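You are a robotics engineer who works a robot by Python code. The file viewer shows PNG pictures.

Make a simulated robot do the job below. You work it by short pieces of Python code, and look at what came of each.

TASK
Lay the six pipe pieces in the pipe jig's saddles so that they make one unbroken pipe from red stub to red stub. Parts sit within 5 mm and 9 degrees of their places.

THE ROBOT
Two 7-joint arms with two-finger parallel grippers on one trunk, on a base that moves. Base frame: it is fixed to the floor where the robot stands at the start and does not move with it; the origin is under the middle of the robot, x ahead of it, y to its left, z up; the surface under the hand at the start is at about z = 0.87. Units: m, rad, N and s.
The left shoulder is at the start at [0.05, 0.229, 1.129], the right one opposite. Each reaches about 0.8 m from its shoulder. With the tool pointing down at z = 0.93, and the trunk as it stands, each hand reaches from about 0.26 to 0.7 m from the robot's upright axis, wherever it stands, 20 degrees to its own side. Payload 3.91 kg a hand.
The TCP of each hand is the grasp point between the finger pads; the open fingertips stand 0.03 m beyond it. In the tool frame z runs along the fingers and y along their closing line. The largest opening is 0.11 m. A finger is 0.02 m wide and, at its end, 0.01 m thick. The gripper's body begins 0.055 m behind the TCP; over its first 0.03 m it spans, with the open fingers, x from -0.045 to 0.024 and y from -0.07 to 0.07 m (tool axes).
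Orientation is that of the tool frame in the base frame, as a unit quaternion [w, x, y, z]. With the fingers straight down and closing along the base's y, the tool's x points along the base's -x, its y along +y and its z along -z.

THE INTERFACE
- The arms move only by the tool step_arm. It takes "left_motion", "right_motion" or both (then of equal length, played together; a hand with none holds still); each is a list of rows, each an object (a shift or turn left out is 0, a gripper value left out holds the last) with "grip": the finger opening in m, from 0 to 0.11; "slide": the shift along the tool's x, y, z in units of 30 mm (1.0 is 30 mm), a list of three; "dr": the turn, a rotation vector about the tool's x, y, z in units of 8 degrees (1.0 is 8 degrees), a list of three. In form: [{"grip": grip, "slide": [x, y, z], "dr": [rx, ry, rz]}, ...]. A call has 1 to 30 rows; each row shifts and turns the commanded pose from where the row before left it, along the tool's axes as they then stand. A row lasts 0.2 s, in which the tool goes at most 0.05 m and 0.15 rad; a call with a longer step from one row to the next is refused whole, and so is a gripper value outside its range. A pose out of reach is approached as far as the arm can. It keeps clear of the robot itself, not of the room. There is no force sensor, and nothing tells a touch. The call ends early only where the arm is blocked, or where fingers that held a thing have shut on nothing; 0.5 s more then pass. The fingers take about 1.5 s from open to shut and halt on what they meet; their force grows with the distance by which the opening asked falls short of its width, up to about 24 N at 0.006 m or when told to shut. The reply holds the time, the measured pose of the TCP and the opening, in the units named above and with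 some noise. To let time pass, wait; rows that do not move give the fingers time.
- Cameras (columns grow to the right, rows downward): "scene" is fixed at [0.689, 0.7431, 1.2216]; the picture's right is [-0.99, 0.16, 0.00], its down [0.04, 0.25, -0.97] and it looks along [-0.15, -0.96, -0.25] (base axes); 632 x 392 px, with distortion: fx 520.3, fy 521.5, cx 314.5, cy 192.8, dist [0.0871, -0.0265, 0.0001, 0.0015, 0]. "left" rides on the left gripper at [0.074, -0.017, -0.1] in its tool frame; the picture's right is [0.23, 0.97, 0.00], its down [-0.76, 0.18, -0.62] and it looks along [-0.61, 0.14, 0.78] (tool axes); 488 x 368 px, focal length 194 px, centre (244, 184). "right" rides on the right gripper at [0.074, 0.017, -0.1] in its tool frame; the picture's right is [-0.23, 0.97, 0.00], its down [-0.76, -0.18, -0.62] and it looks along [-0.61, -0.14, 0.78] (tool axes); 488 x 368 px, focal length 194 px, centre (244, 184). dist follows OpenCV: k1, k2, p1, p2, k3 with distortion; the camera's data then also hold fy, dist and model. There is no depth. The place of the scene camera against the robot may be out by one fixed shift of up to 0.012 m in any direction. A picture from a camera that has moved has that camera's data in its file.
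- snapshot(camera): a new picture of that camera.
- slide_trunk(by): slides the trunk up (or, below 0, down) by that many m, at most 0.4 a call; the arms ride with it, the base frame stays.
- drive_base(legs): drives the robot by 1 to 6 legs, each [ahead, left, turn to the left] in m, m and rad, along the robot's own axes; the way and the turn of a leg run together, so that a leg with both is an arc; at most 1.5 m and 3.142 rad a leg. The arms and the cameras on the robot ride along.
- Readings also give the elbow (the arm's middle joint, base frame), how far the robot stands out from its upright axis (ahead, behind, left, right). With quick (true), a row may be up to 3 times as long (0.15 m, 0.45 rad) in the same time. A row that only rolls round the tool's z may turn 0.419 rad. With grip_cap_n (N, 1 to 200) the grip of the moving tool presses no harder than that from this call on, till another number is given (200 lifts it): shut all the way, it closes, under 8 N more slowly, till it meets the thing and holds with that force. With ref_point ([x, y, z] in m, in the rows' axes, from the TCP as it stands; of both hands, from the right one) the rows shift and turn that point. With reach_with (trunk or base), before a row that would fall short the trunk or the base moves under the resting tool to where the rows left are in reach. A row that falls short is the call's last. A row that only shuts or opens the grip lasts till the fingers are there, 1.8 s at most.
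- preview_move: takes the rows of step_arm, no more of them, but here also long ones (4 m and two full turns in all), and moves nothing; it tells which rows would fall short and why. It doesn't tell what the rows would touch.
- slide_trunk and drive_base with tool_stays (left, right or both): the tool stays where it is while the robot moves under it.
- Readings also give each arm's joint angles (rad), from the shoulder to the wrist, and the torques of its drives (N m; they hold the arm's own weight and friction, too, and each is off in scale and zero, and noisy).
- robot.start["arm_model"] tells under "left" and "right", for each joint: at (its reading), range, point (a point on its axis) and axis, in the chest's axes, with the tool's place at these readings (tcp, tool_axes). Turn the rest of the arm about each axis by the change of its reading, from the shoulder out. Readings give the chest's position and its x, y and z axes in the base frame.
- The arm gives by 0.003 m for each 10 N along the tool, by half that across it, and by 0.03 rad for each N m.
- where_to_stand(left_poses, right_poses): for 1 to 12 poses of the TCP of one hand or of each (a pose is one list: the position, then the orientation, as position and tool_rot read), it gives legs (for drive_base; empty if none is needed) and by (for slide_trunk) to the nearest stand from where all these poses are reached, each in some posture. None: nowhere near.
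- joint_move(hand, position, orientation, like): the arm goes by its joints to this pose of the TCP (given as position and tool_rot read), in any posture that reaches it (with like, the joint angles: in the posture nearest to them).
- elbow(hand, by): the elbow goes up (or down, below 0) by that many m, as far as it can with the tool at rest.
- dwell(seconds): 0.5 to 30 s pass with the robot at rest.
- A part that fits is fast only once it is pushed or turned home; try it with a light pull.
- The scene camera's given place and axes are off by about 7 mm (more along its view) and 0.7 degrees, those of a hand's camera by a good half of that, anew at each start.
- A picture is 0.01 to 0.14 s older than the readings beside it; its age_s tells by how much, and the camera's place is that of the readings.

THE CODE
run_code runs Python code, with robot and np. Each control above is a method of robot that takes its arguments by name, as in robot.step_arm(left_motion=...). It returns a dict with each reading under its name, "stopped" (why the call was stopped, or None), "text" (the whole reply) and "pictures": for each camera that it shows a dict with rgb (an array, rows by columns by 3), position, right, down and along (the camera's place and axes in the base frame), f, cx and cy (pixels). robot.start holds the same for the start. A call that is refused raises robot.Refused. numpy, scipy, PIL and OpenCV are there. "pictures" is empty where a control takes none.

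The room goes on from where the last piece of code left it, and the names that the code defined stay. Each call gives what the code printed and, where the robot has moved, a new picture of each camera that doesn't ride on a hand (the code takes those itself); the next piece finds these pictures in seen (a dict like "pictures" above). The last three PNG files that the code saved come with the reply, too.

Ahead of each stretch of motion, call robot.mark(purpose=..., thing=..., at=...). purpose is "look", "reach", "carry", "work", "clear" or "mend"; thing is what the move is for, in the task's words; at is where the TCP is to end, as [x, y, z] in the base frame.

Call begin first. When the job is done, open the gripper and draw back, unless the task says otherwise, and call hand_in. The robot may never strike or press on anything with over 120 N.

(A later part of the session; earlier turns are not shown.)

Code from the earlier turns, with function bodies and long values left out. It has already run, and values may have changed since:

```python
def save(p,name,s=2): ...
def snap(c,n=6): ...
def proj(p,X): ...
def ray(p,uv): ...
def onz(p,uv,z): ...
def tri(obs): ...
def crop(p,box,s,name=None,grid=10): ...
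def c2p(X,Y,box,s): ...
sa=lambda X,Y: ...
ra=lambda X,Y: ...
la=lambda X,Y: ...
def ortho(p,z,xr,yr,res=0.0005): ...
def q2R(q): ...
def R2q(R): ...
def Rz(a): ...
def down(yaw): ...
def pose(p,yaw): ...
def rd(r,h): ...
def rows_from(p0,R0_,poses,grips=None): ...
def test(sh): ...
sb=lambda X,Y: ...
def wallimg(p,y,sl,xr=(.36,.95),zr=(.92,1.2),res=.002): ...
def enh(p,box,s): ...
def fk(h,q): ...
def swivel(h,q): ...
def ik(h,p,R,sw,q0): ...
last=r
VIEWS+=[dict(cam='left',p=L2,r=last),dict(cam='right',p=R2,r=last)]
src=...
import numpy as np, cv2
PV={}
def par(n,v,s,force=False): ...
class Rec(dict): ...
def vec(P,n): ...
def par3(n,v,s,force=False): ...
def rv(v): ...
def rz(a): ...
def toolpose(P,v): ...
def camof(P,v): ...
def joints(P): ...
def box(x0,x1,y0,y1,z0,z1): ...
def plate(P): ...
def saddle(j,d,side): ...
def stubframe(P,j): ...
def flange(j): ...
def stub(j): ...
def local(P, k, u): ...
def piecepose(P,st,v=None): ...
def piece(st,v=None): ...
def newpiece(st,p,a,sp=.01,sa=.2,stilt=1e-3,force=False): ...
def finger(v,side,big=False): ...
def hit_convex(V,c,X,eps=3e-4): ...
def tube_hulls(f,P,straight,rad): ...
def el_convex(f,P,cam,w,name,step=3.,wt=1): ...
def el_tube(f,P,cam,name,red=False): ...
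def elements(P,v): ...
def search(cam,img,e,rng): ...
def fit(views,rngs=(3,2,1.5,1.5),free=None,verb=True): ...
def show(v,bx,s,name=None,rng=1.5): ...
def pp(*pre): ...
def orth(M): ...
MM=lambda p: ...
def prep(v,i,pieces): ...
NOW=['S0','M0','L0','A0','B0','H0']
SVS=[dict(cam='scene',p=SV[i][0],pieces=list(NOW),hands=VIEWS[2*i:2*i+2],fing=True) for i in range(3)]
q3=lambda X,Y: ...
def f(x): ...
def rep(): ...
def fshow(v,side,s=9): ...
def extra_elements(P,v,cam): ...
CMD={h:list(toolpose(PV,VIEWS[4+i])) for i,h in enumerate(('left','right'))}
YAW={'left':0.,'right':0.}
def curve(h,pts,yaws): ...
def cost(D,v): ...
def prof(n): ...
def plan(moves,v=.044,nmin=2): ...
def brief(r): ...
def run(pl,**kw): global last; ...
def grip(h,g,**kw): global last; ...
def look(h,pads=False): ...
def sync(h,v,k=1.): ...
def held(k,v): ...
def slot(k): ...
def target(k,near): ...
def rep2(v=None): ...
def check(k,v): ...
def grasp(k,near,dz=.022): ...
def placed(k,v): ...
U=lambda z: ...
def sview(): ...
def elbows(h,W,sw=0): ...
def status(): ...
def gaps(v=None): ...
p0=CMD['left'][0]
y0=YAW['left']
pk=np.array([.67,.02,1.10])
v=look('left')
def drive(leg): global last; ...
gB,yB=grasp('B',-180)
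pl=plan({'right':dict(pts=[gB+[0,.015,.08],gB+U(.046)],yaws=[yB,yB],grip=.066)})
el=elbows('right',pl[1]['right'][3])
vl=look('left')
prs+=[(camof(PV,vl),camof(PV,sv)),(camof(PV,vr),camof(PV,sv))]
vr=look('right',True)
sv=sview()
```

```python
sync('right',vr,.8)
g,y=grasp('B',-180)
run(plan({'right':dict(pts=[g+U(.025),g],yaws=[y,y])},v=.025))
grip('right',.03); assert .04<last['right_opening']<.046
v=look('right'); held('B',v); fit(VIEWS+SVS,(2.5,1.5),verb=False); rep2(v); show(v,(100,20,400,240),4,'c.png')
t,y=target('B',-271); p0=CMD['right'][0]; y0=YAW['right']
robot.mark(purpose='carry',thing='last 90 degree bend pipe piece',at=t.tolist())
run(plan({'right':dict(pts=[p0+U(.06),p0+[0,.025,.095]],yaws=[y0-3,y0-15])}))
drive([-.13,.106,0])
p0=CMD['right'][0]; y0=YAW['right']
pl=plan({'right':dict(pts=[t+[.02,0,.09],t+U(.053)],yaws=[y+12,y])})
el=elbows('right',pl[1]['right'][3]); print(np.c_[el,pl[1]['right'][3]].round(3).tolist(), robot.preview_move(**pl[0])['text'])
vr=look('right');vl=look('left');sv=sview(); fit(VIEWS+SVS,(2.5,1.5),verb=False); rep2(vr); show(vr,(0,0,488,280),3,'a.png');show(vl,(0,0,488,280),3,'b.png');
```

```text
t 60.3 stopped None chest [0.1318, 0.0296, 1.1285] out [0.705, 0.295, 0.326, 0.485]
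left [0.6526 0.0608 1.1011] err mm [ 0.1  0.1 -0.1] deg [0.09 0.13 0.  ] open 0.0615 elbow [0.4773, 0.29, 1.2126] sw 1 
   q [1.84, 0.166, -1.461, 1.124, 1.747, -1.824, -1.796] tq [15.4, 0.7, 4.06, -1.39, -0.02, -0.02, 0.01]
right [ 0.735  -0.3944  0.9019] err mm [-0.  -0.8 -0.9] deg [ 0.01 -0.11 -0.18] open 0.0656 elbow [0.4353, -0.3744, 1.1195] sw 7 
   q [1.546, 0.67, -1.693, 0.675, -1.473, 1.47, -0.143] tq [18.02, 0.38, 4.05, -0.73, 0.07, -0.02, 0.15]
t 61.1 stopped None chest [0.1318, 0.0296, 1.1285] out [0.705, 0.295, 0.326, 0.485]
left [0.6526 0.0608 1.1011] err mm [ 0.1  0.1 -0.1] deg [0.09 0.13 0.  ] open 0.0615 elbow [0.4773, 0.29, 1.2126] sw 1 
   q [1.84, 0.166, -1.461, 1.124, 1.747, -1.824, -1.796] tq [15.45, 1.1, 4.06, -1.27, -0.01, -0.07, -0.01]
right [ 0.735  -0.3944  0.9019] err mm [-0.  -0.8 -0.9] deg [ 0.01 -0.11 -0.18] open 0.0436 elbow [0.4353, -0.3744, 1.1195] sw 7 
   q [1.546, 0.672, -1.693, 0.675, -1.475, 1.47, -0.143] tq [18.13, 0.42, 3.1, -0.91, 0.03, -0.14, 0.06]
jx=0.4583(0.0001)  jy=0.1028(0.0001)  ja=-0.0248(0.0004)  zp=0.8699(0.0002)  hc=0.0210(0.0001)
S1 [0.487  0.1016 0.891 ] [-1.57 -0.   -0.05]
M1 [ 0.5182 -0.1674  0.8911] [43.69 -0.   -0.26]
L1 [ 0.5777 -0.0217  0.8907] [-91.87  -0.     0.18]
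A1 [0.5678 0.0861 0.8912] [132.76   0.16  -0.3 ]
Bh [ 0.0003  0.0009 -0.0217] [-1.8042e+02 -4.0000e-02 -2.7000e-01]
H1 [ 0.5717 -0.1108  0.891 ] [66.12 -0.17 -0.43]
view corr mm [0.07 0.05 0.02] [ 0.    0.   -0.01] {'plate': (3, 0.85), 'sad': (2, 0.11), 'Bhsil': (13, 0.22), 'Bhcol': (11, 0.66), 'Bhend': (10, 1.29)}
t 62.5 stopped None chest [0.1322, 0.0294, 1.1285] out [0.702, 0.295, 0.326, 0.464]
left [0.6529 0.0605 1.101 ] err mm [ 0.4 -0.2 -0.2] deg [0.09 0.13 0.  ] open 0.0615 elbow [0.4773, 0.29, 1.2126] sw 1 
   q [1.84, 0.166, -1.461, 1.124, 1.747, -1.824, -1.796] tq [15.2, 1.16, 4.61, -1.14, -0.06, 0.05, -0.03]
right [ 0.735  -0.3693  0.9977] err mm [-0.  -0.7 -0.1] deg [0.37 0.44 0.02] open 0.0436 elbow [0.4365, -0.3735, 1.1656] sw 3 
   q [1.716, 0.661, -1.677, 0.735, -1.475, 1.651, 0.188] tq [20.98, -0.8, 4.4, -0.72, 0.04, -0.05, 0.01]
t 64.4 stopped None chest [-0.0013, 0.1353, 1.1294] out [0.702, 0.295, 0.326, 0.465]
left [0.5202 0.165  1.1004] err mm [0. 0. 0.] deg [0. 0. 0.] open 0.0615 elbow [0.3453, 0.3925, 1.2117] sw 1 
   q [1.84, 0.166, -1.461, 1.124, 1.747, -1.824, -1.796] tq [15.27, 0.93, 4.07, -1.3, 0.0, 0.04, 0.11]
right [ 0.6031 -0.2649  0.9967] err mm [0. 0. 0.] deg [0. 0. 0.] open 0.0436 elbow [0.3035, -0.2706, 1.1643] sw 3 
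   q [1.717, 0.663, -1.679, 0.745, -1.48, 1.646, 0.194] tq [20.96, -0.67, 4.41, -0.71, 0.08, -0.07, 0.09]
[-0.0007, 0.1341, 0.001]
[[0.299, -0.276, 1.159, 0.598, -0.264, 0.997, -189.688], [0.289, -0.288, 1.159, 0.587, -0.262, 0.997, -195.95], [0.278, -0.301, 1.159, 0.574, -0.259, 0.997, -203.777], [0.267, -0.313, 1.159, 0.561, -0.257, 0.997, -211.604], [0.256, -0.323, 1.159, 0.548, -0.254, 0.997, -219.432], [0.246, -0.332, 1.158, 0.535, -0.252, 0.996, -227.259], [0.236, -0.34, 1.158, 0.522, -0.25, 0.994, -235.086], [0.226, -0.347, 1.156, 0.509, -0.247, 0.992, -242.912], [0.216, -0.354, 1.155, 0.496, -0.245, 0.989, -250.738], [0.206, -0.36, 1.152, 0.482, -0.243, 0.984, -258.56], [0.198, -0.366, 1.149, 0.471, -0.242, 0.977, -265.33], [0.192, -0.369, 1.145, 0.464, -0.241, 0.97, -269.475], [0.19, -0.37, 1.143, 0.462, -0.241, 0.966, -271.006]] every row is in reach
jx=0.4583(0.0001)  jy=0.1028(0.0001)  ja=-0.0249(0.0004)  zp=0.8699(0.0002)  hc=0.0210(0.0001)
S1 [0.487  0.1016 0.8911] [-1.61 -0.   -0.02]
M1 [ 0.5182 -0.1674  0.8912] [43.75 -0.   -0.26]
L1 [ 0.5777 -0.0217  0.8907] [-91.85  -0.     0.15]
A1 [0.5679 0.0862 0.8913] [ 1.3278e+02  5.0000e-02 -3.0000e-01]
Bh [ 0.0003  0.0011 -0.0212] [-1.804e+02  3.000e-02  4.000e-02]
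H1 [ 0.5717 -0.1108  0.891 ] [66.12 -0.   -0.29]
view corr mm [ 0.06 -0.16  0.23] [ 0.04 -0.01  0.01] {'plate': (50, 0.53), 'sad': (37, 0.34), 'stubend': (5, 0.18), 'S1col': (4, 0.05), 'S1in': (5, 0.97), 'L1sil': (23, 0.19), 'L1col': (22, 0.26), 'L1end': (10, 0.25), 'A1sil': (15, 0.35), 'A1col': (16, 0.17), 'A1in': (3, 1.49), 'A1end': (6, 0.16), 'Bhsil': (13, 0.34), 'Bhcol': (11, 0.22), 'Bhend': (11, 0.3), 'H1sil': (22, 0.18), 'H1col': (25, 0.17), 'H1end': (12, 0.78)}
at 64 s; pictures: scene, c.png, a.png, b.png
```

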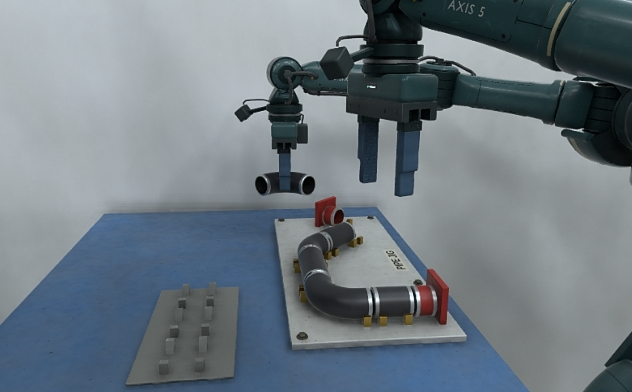

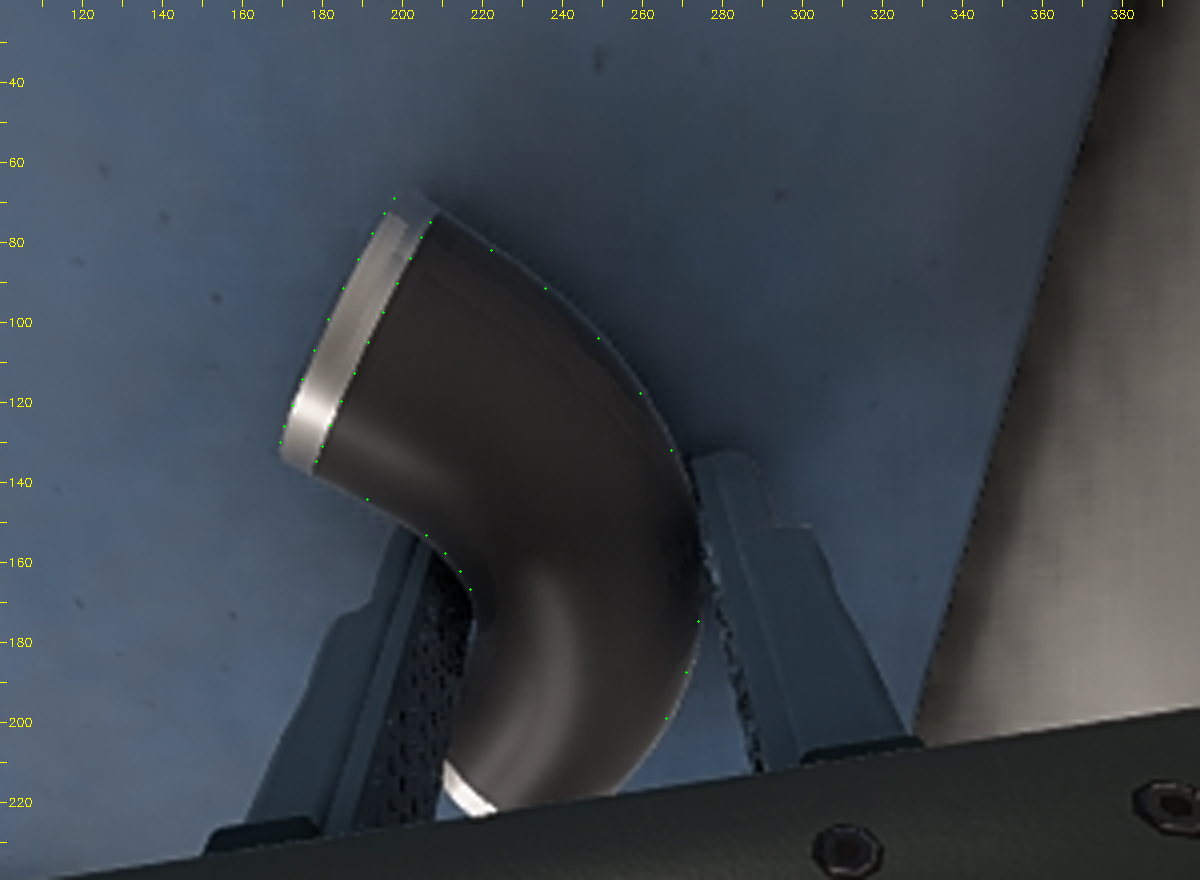

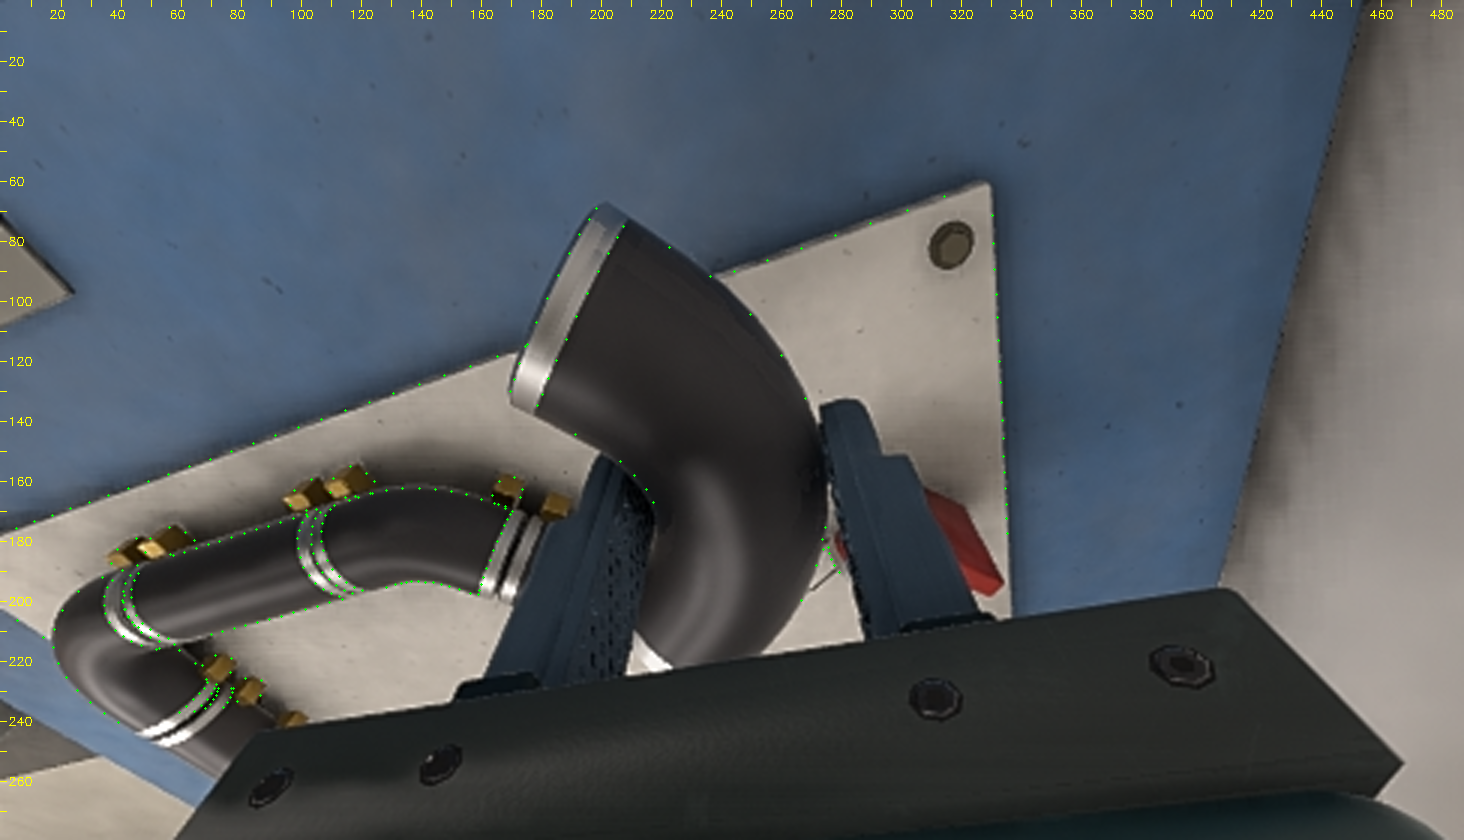

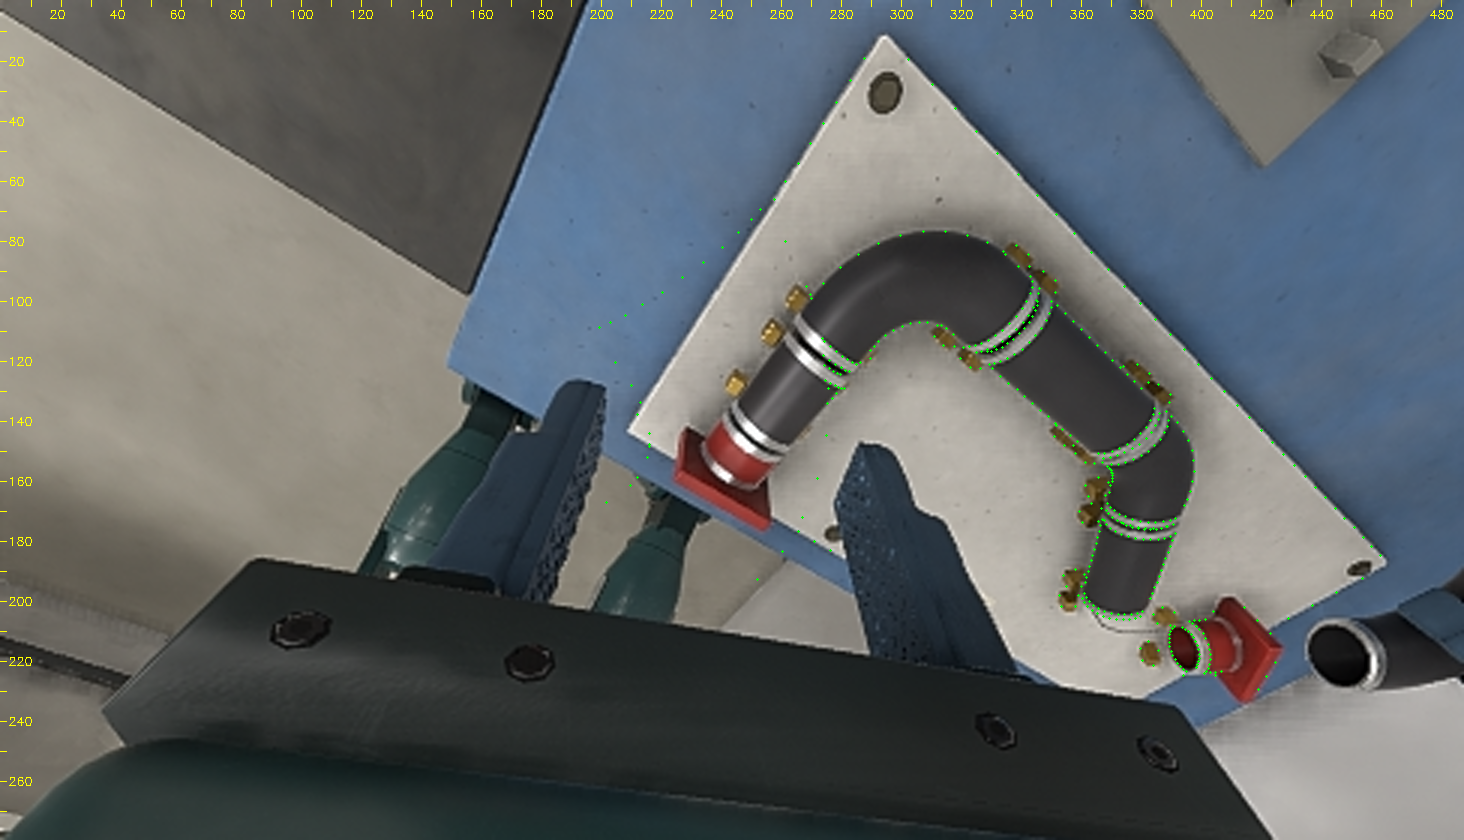

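```python
e_src=src[src.index('def elements'):src.index('def search')].replace("if v['cam']=='scene' and st[1]=='h'","if st[1]=='h' and v['cam']!=HOLD[st[0]]")
exec(e_src); vl['hands']=[vr]
fit(VIEWS+SVS,(2,1.5),verb=False)
t,y=target('B',-271)
run(plan({'right':dict(pts=[t+[.02,0,.09],t+U(.053)],yaws=[y+12,y])}))
v=look('right');vl=look('left');vl['hands']=[v];sv=sview(); fit(VIEWS+SVS,(2.5,1.5,1.2),verb=False); rep2(v); check('B',v);gaps(v); show(v,(0,0,488,280),3,'a.png');show(vl,(310,130,470,270),7,'b.png');show(sv,(280,160,420,280),8,'c.png');
```

```text
t 67.5 stopped None chest [-0.0016, 0.1355, 1.1289] out [0.611, 0.295, 0.326, 0.568]
left [0.5199 0.1652 1.1004] err mm [-0.3  0.2  0. ] deg [0. 0. 0.] open 0.0615 elbow [0.3453, 0.3925, 1.2117] sw 1 
   q [1.84, 0.166, -1.461, 1.122, 1.749, -1.826, -1.798] tq [15.67, 0.8, 4.53, -1.48, -0.04, 0.0, 0.05]
right [ 0.4597 -0.2416  0.9658] err mm [-2.2 -0.5  0.6] deg [-0.08  0.41 -0.12] open 0.0436 elbow [0.1895, -0.3681, 1.1528] sw 3 
   q [1.761, 1.159, -1.73, 1.672, -1.492, 1.581, 2.101] tq [13.41, -1.02, 6.59, -0.65, 0.04, -0.02, 0.01]
jx=0.4582(0.0001)  jy=0.1029(0.0001)  ja=-0.0252(0.0004)  zp=0.8698(0.0002)  hc=0.0209(0.0001)
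S1 [0.4869 0.1017 0.891 ] [-1.55 -0.    0.08]
M1 [ 0.518  -0.1675  0.8911] [ 4.379e+01 -0.000e+00 -4.000e-02]
L1 [ 0.5778 -0.0218  0.8907] [-91.83  -0.     0.16]
A1 [0.5679 0.0862 0.8912] [132.79   0.16  -0.24]
Bh [ 0.0003  0.0012 -0.0214] [-1.8026e+02 -2.5000e-01  1.7000e-01]
H1 [ 0.5716 -0.1108  0.8909] [66.07  0.32 -0.18]
view corr mm [0.99 0.08 0.18] [ 0.01 -0.06  0.02] {'plate': (34, 0.44), 'sad': (11, 0.43), 'fl': (24, 0.08), 'stubsil': (8, 0.23), 'stubcol': (12, 0.11), 'Bhsil': (11, 0.36), 'Bhcol': (11, 0.19), 'Bhend': (10, 0.26)}
B off slot (along, across, up) mm [ 0.3 -1.4 54. ] yaw -0.06 z axis [ 0.008 -0.003  1.   ]
joint 0 [('stub', [-1.7, 0.0, -0.0]), ('S1', [2.2, -0.4, 0.2])]
joint 1 [('S1', [-1.4, -0.5, 0.2]), ('A1', [3.1, 0.7, 0.7])]
joint 2 [('L1', [3.8, -0.0, 0.1]), ('A1', [-1.8, 0.3, 0.3])]
joint 3 [('L1', [-0.1, -0.7, -0.2]), ('H1', [2.3, -0.6, 0.3])]
joint 4 [('M1', [2.8, 0.4, 0.4]), ('H1', [-0.7, 0.1, 0.1])]
joint 5 [('M1', [-0.6, 0.7, 0.3]), ('Bh', [2.9, -0.7, 53.9])]
joint 6 [('stub', [1.7, 0.0, -0.0]), ('Bh', [-2.5, -1.2, 53.7])]
at 67 s; pictures: scene, a.png, b.png, c.png
```

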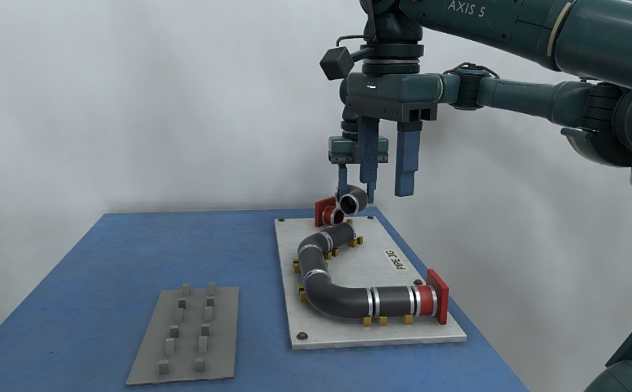

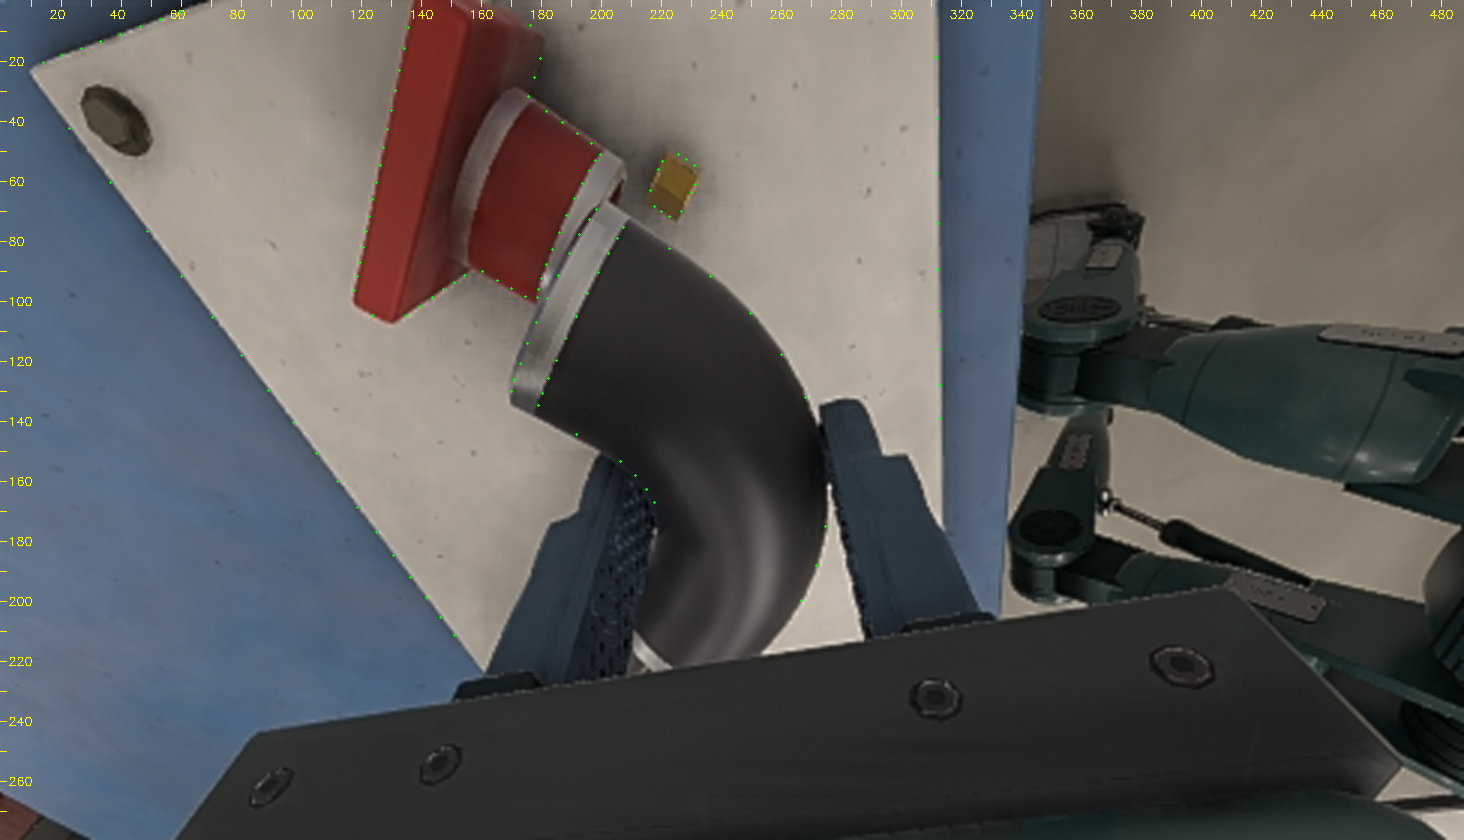

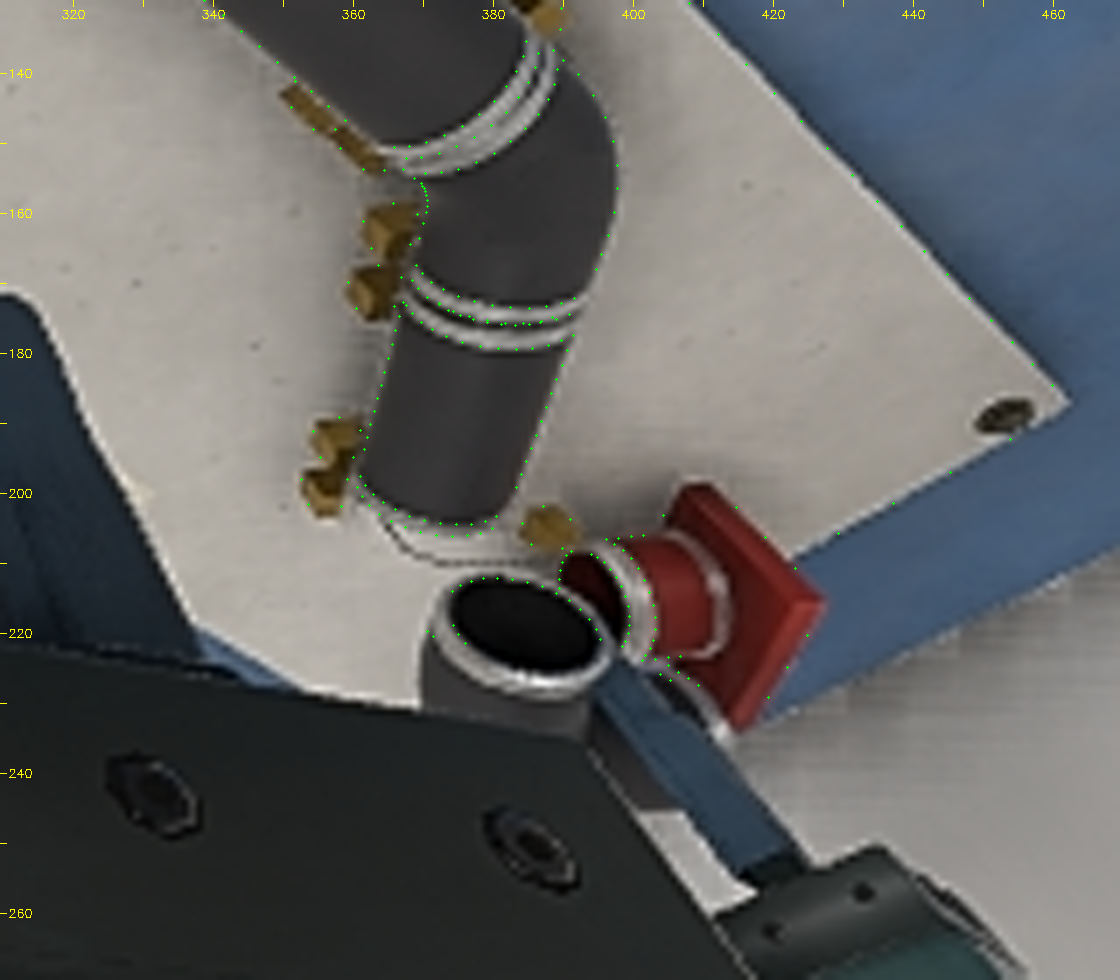

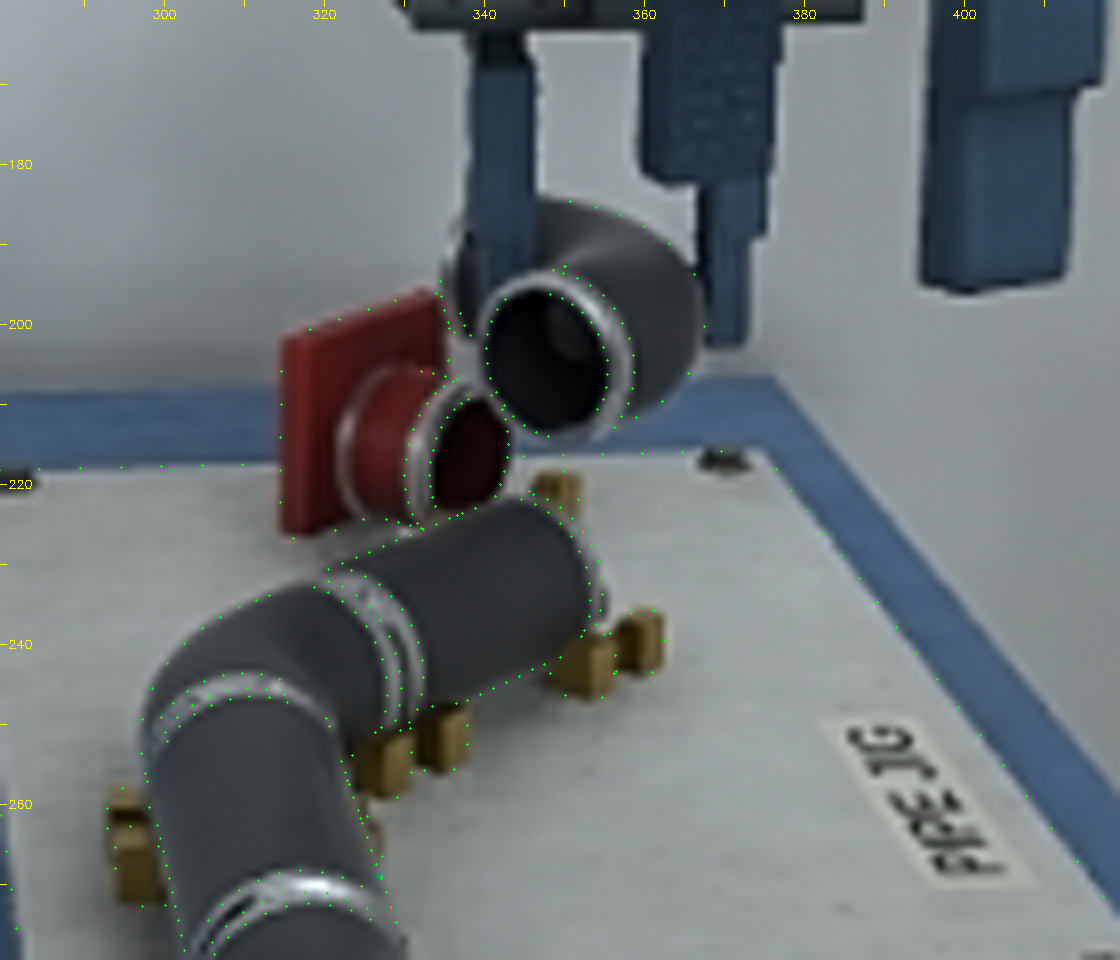

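```python
sync('right',v,.75)
t,y=target('B',-271); t=t+Rz(slot('B')[1])@[.0002,-.0004,.0003]
run(plan({'right':dict(pts=[t+U(.04),t+U(.02),t],yaws=[y]*3)},v=.018))
v=look('right');vl=look('left');vl['hands']=[v];sv=sview(); fit(VIEWS+SVS,(2,1.2),verb=False); rep2(v); check('B',v);gaps(v); show(v,(60,0,360,240),4,'a.png');show(vl,(310,130,470,270),7,'b.png');show(sv,(280,160,420,280),8,'c.png');
```

```text
t 68.7 stopped None chest [-0.0016, 0.1355, 1.1289] out [0.611, 0.295, 0.326, 0.568]
left [0.5199 0.1652 1.1003] err mm [-0.3  0.2 -0.1] deg [0. 0. 0.] open 0.0615 elbow [0.3453, 0.3925, 1.2117] sw 1 
   q [1.84, 0.166, -1.461, 1.122, 1.747, -1.826, -1.798] tq [15.19, 0.88, 4.47, -1.49, -0.02, 0.02, 0.0]
right [ 0.4612 -0.2416  0.9127] err mm [-0.3 -0.5  0.3] deg [-0.08  0.24 -0.03] open 0.0436 elbow [0.191, -0.369, 1.1354] sw 6 
   q [1.655, 1.157, -1.759, 1.669, -1.548, 1.457, 2.098] tq [13.08, -1.21, 6.48, -0.69, 0.08, 0.16, 0.07]
jx=0.4582(0.0001)  jy=0.1029(0.0001)  ja=-0.0253(0.0003)  zp=0.8698(0.0002)  hc=0.0209(0.0001)
S1 [0.4869 0.1017 0.8909] [-1.52 -0.    0.05]
M1 [ 0.518  -0.1675  0.8911] [43.84 -0.   -0.06]
L1 [ 0.5777 -0.0218  0.8907] [-91.84  -0.     0.2 ]
A1 [0.5679 0.0863 0.8912] [132.78   0.18  -0.24]
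Bh [ 0.0003  0.0012 -0.0214] [-180.24   -0.25    0.21]
H1 [ 0.5716 -0.1108  0.8909] [66.06  0.32 -0.17]
view corr mm [ 0.27  0.   -0.13] [ 0.01 -0.04  0.01] {'plate': (20, 0.27), 'sad': (7, 0.29), 'fl': (32, 0.16), 'stubsil': (6, 0.21), 'stubcol': (11, 0.23), 'Bhsil': (13, 0.17), 'Bhcol': (11, 0.18), 'Bhend': (11, 0.2)}
B off slot (along, across, up) mm [ 0.7 -0.5  0.6] yaw 0.05 z axis [ 0.007 -0.003  1.   ]
joint 0 [('stub', [-1.7, -0.0, -0.0]), ('S1', [2.2, -0.5, 0.2])]
joint 1 [('S1', [-1.5, -0.5, 0.2]), ('A1', [3.1, 0.8, 0.7])]
joint 2 [('L1', [3.8, -0.0, 0.2]), ('A1', [-1.8, 0.3, 0.3])]
joint 3 [('L1', [-0.1, -0.7, -0.2]), ('H1', [2.3, -0.5, 0.3])]
joint 4 [('M1', [2.8, 0.3, 0.4]), ('H1', [-0.7, 0.1, 0.1])]
joint 5 [('M1', [-0.6, 0.7, 0.3]), ('Bh', [2.6, 0.1, 0.6])]
joint 6 [('stub', [1.7, 0.0, -0.0]), ('Bh', [-1.6, -0.8, 0.3])]
at 69 s; pictures: scene, a.png, b.png, c.png
```

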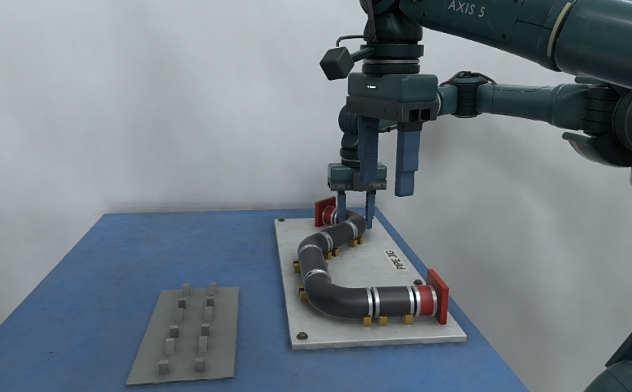

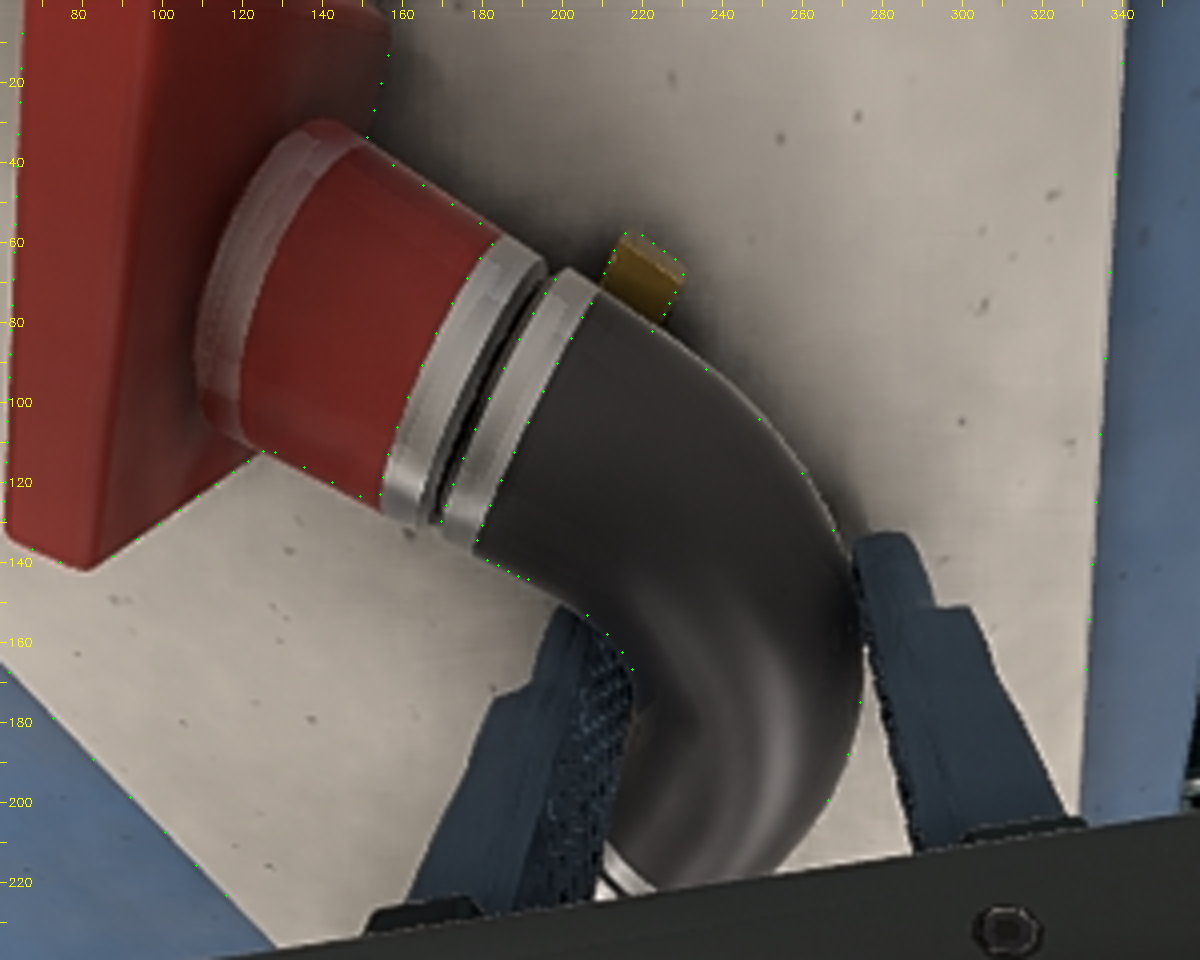

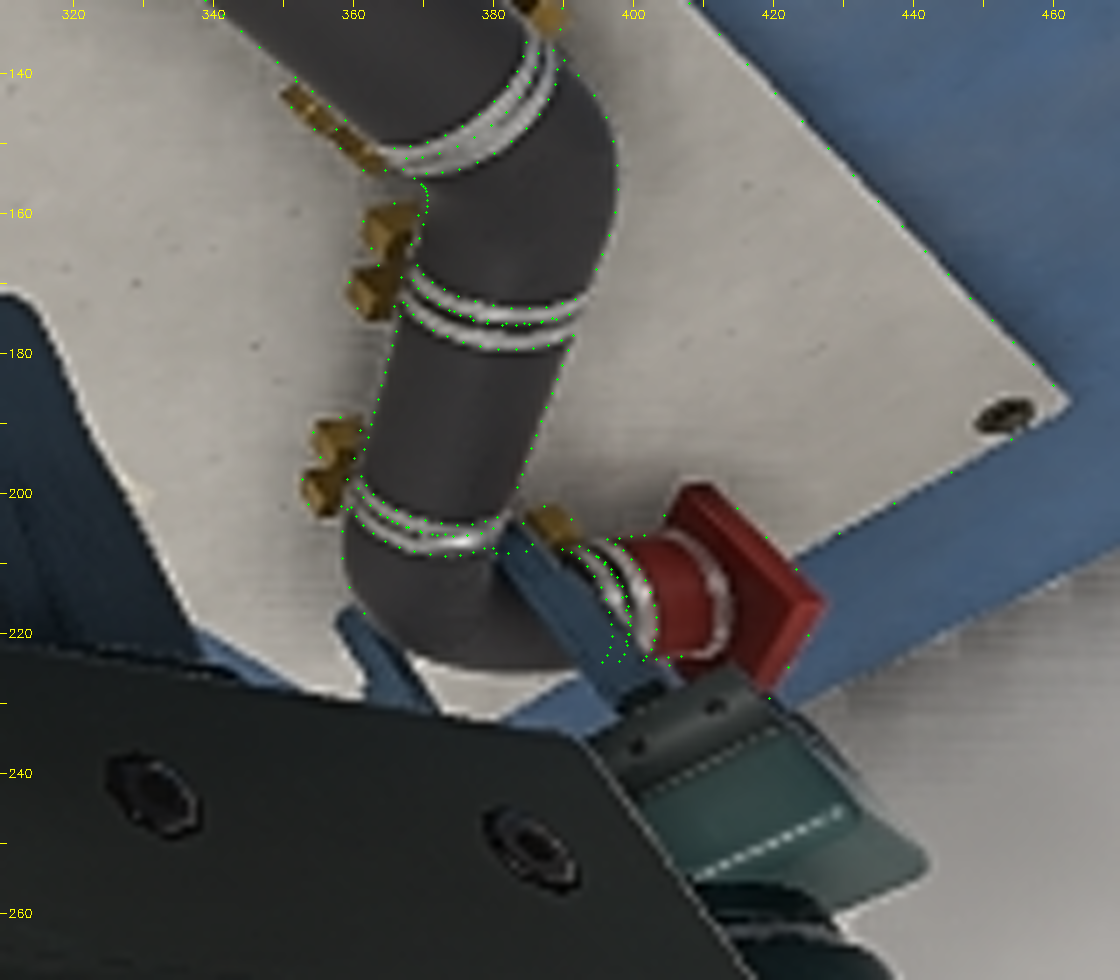

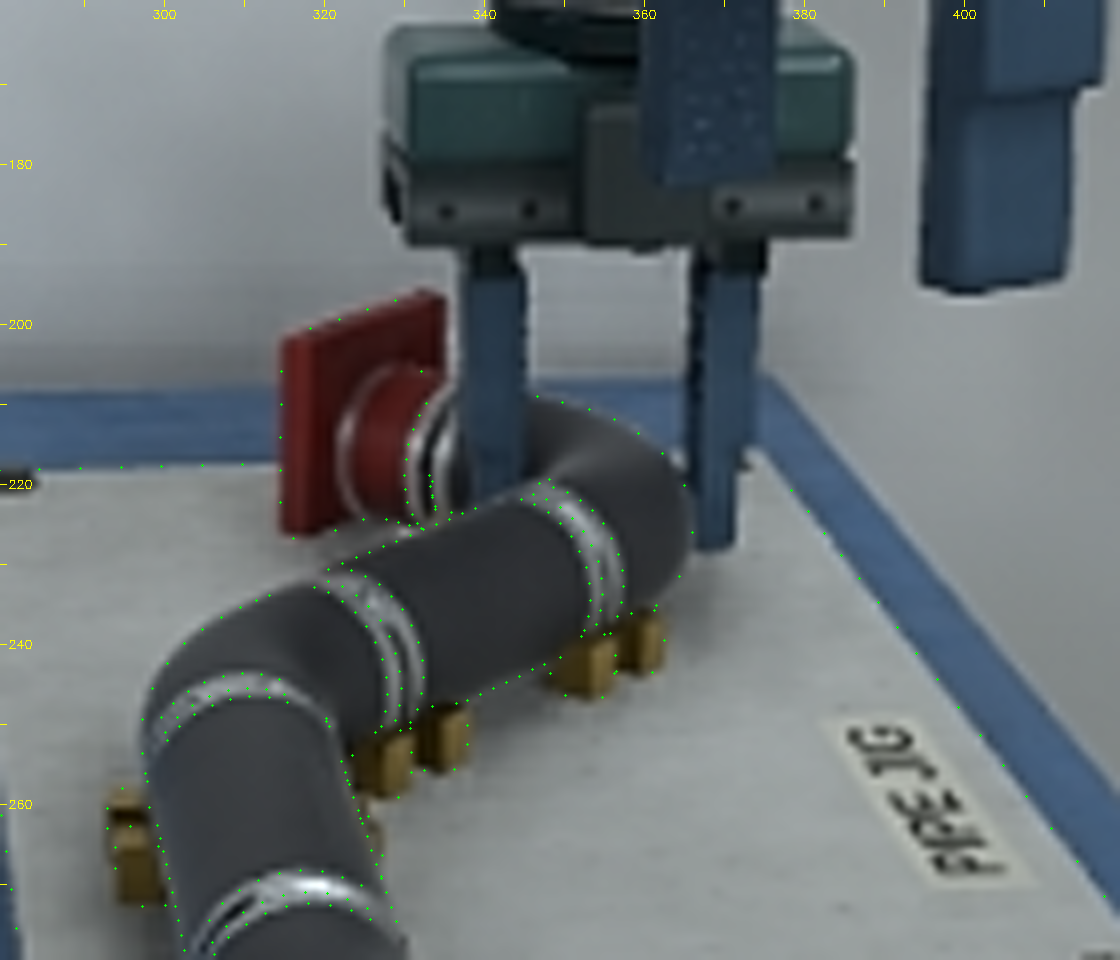

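```python
p0=CMD['right'][0]; y0=YAW['right']; pk=p0+[0,.025,.18]
robot.mark(purpose='clear',thing='last 90 degree bend pipe piece',at=pk.tolist())
grip('right',.062); placed('B',v)
run(plan({'right':dict(pts=[p0+U(.06),p0+U(.12),pk],yaws=[y0]*3)}))
# fresh pose estimates from the final pictures alone
for i,st in enumerate(list(NOW)):
    newpiece(st[0]+'1f',vec(PV,st),np.degrees(PV[st+'a']),.004,.08,.05,True); NOW[i]=st[0]+'1f'
v=look('right');vl=look('left');sv=sview(); fit(VIEWS+SVS,(2.5,1.5,1.2),verb=False); status();gaps(v)
crop(v['p'],(0,0,488,280),3,'a.png');crop(vl['p'],(180,0,488,260),4,'b.png');show(sv,(262,188,482,358),6,'c.png');
```

```text
t 69.5 stopped None chest [-0.0018, 0.1357, 1.1289] out [0.611, 0.295, 0.326, 0.568]
left [0.5197 0.1653 1.1003] err mm [-0.5  0.3 -0.1] deg [0. 0. 0.] open 0.0615 elbow [0.3453, 0.3925, 1.2117] sw 1 
   q [1.84, 0.166, -1.461, 1.122, 1.747, -1.824, -1.798] tq [15.26, 0.7, 4.21, -1.6, -0.04, -0.05, 0.01]
right [ 0.4613 -0.2416  0.9129] err mm [-0.2 -0.5  0.5] deg [-0.08  0.24 -0.03] open 0.0616 elbow [0.191, -0.369, 1.1354] sw 6 
   q [1.653, 1.155, -1.759, 1.667, -1.548, 1.457, 2.098] tq [11.91, 0.17, 5.35, -0.71, 0.08, 0.08, 0.04]
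t 71.4 stopped None chest [-0.0018, 0.1356, 1.1293] out [0.611, 0.295, 0.326, 0.55]
left [0.5197 0.1653 1.1005] err mm [-0.5  0.3  0.1] deg [0. 0. 0.] open 0.0615 elbow [0.3453, 0.3925, 1.2117] sw 1 
   q [1.84, 0.166, -1.461, 1.124, 1.747, -1.824, -1.796] tq [16.01, 0.58, 4.07, -1.38, -0.08, 0.01, 0.0]
right [ 0.4594 -0.2171  1.0925] err mm [-2.1 -1.   0.1] deg [0.   0.   0.05] open 0.0616 elbow [0.2078, -0.3522, 1.1943] sw -4 
   q [1.97, 1.052, -1.625, 1.588, -1.363, 1.859, 2.152] tq [11.99, -2.52, 5.57, -0.94, 0.05, -0.09, 0.09]
S1f off (along, across, up) mm [ 0.5 -0.3  0.4] yaw 0.39 tilt 0.09
M1f off (along, across, up) mm [1.2 0.4 0.1] yaw 0.41 tilt 0.05
L1f off (along, across, up) mm [ 1.7 -0.4  0. ] yaw -0.38 tilt 0.43
A1f off (along, across, up) mm [-0.4 -1.1  0.7] yaw -0.93 tilt 0.40
B1f off (along, across, up) mm [ 0.8 -0.2 -0.2] yaw 0.16 tilt 0.55
H1f off (along, across, up) mm [-1.   0.1 -0. ] yaw -0.13 tilt 0.49
joint 0 [('stub', [-1.7, 0.0, 0.0]), ('S1f', [2.3, -0.5, 0.3])]
joint 1 [('S1f', [-1.3, -0.1, 0.4]), ('A1f', [3.2, 1.3, 1.0])]
joint 2 [('L1f', [3.6, -0.0, 0.4]), ('A1f', [-2.1, 0.2, 0.5])]
joint 3 [('L1f', [-0.3, -0.7, -0.4]), ('H1f', [2.6, -0.4, -0.0])]
joint 4 [('M1f', [2.9, 0.2, 0.2]), ('H1f', [-0.6, 0.2, 0.1])]
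joint 5 [('M1f', [-0.5, 0.7, 0.1]), ('B1f', [2.5, 0.3, -0.0])]
joint 6 [('stub', [1.7, 0.0, 0.0]), ('B1f', [-1.3, -0.6, -0.7])]
at 71 s; pictures: scene, a.png, b.png, c.png
```

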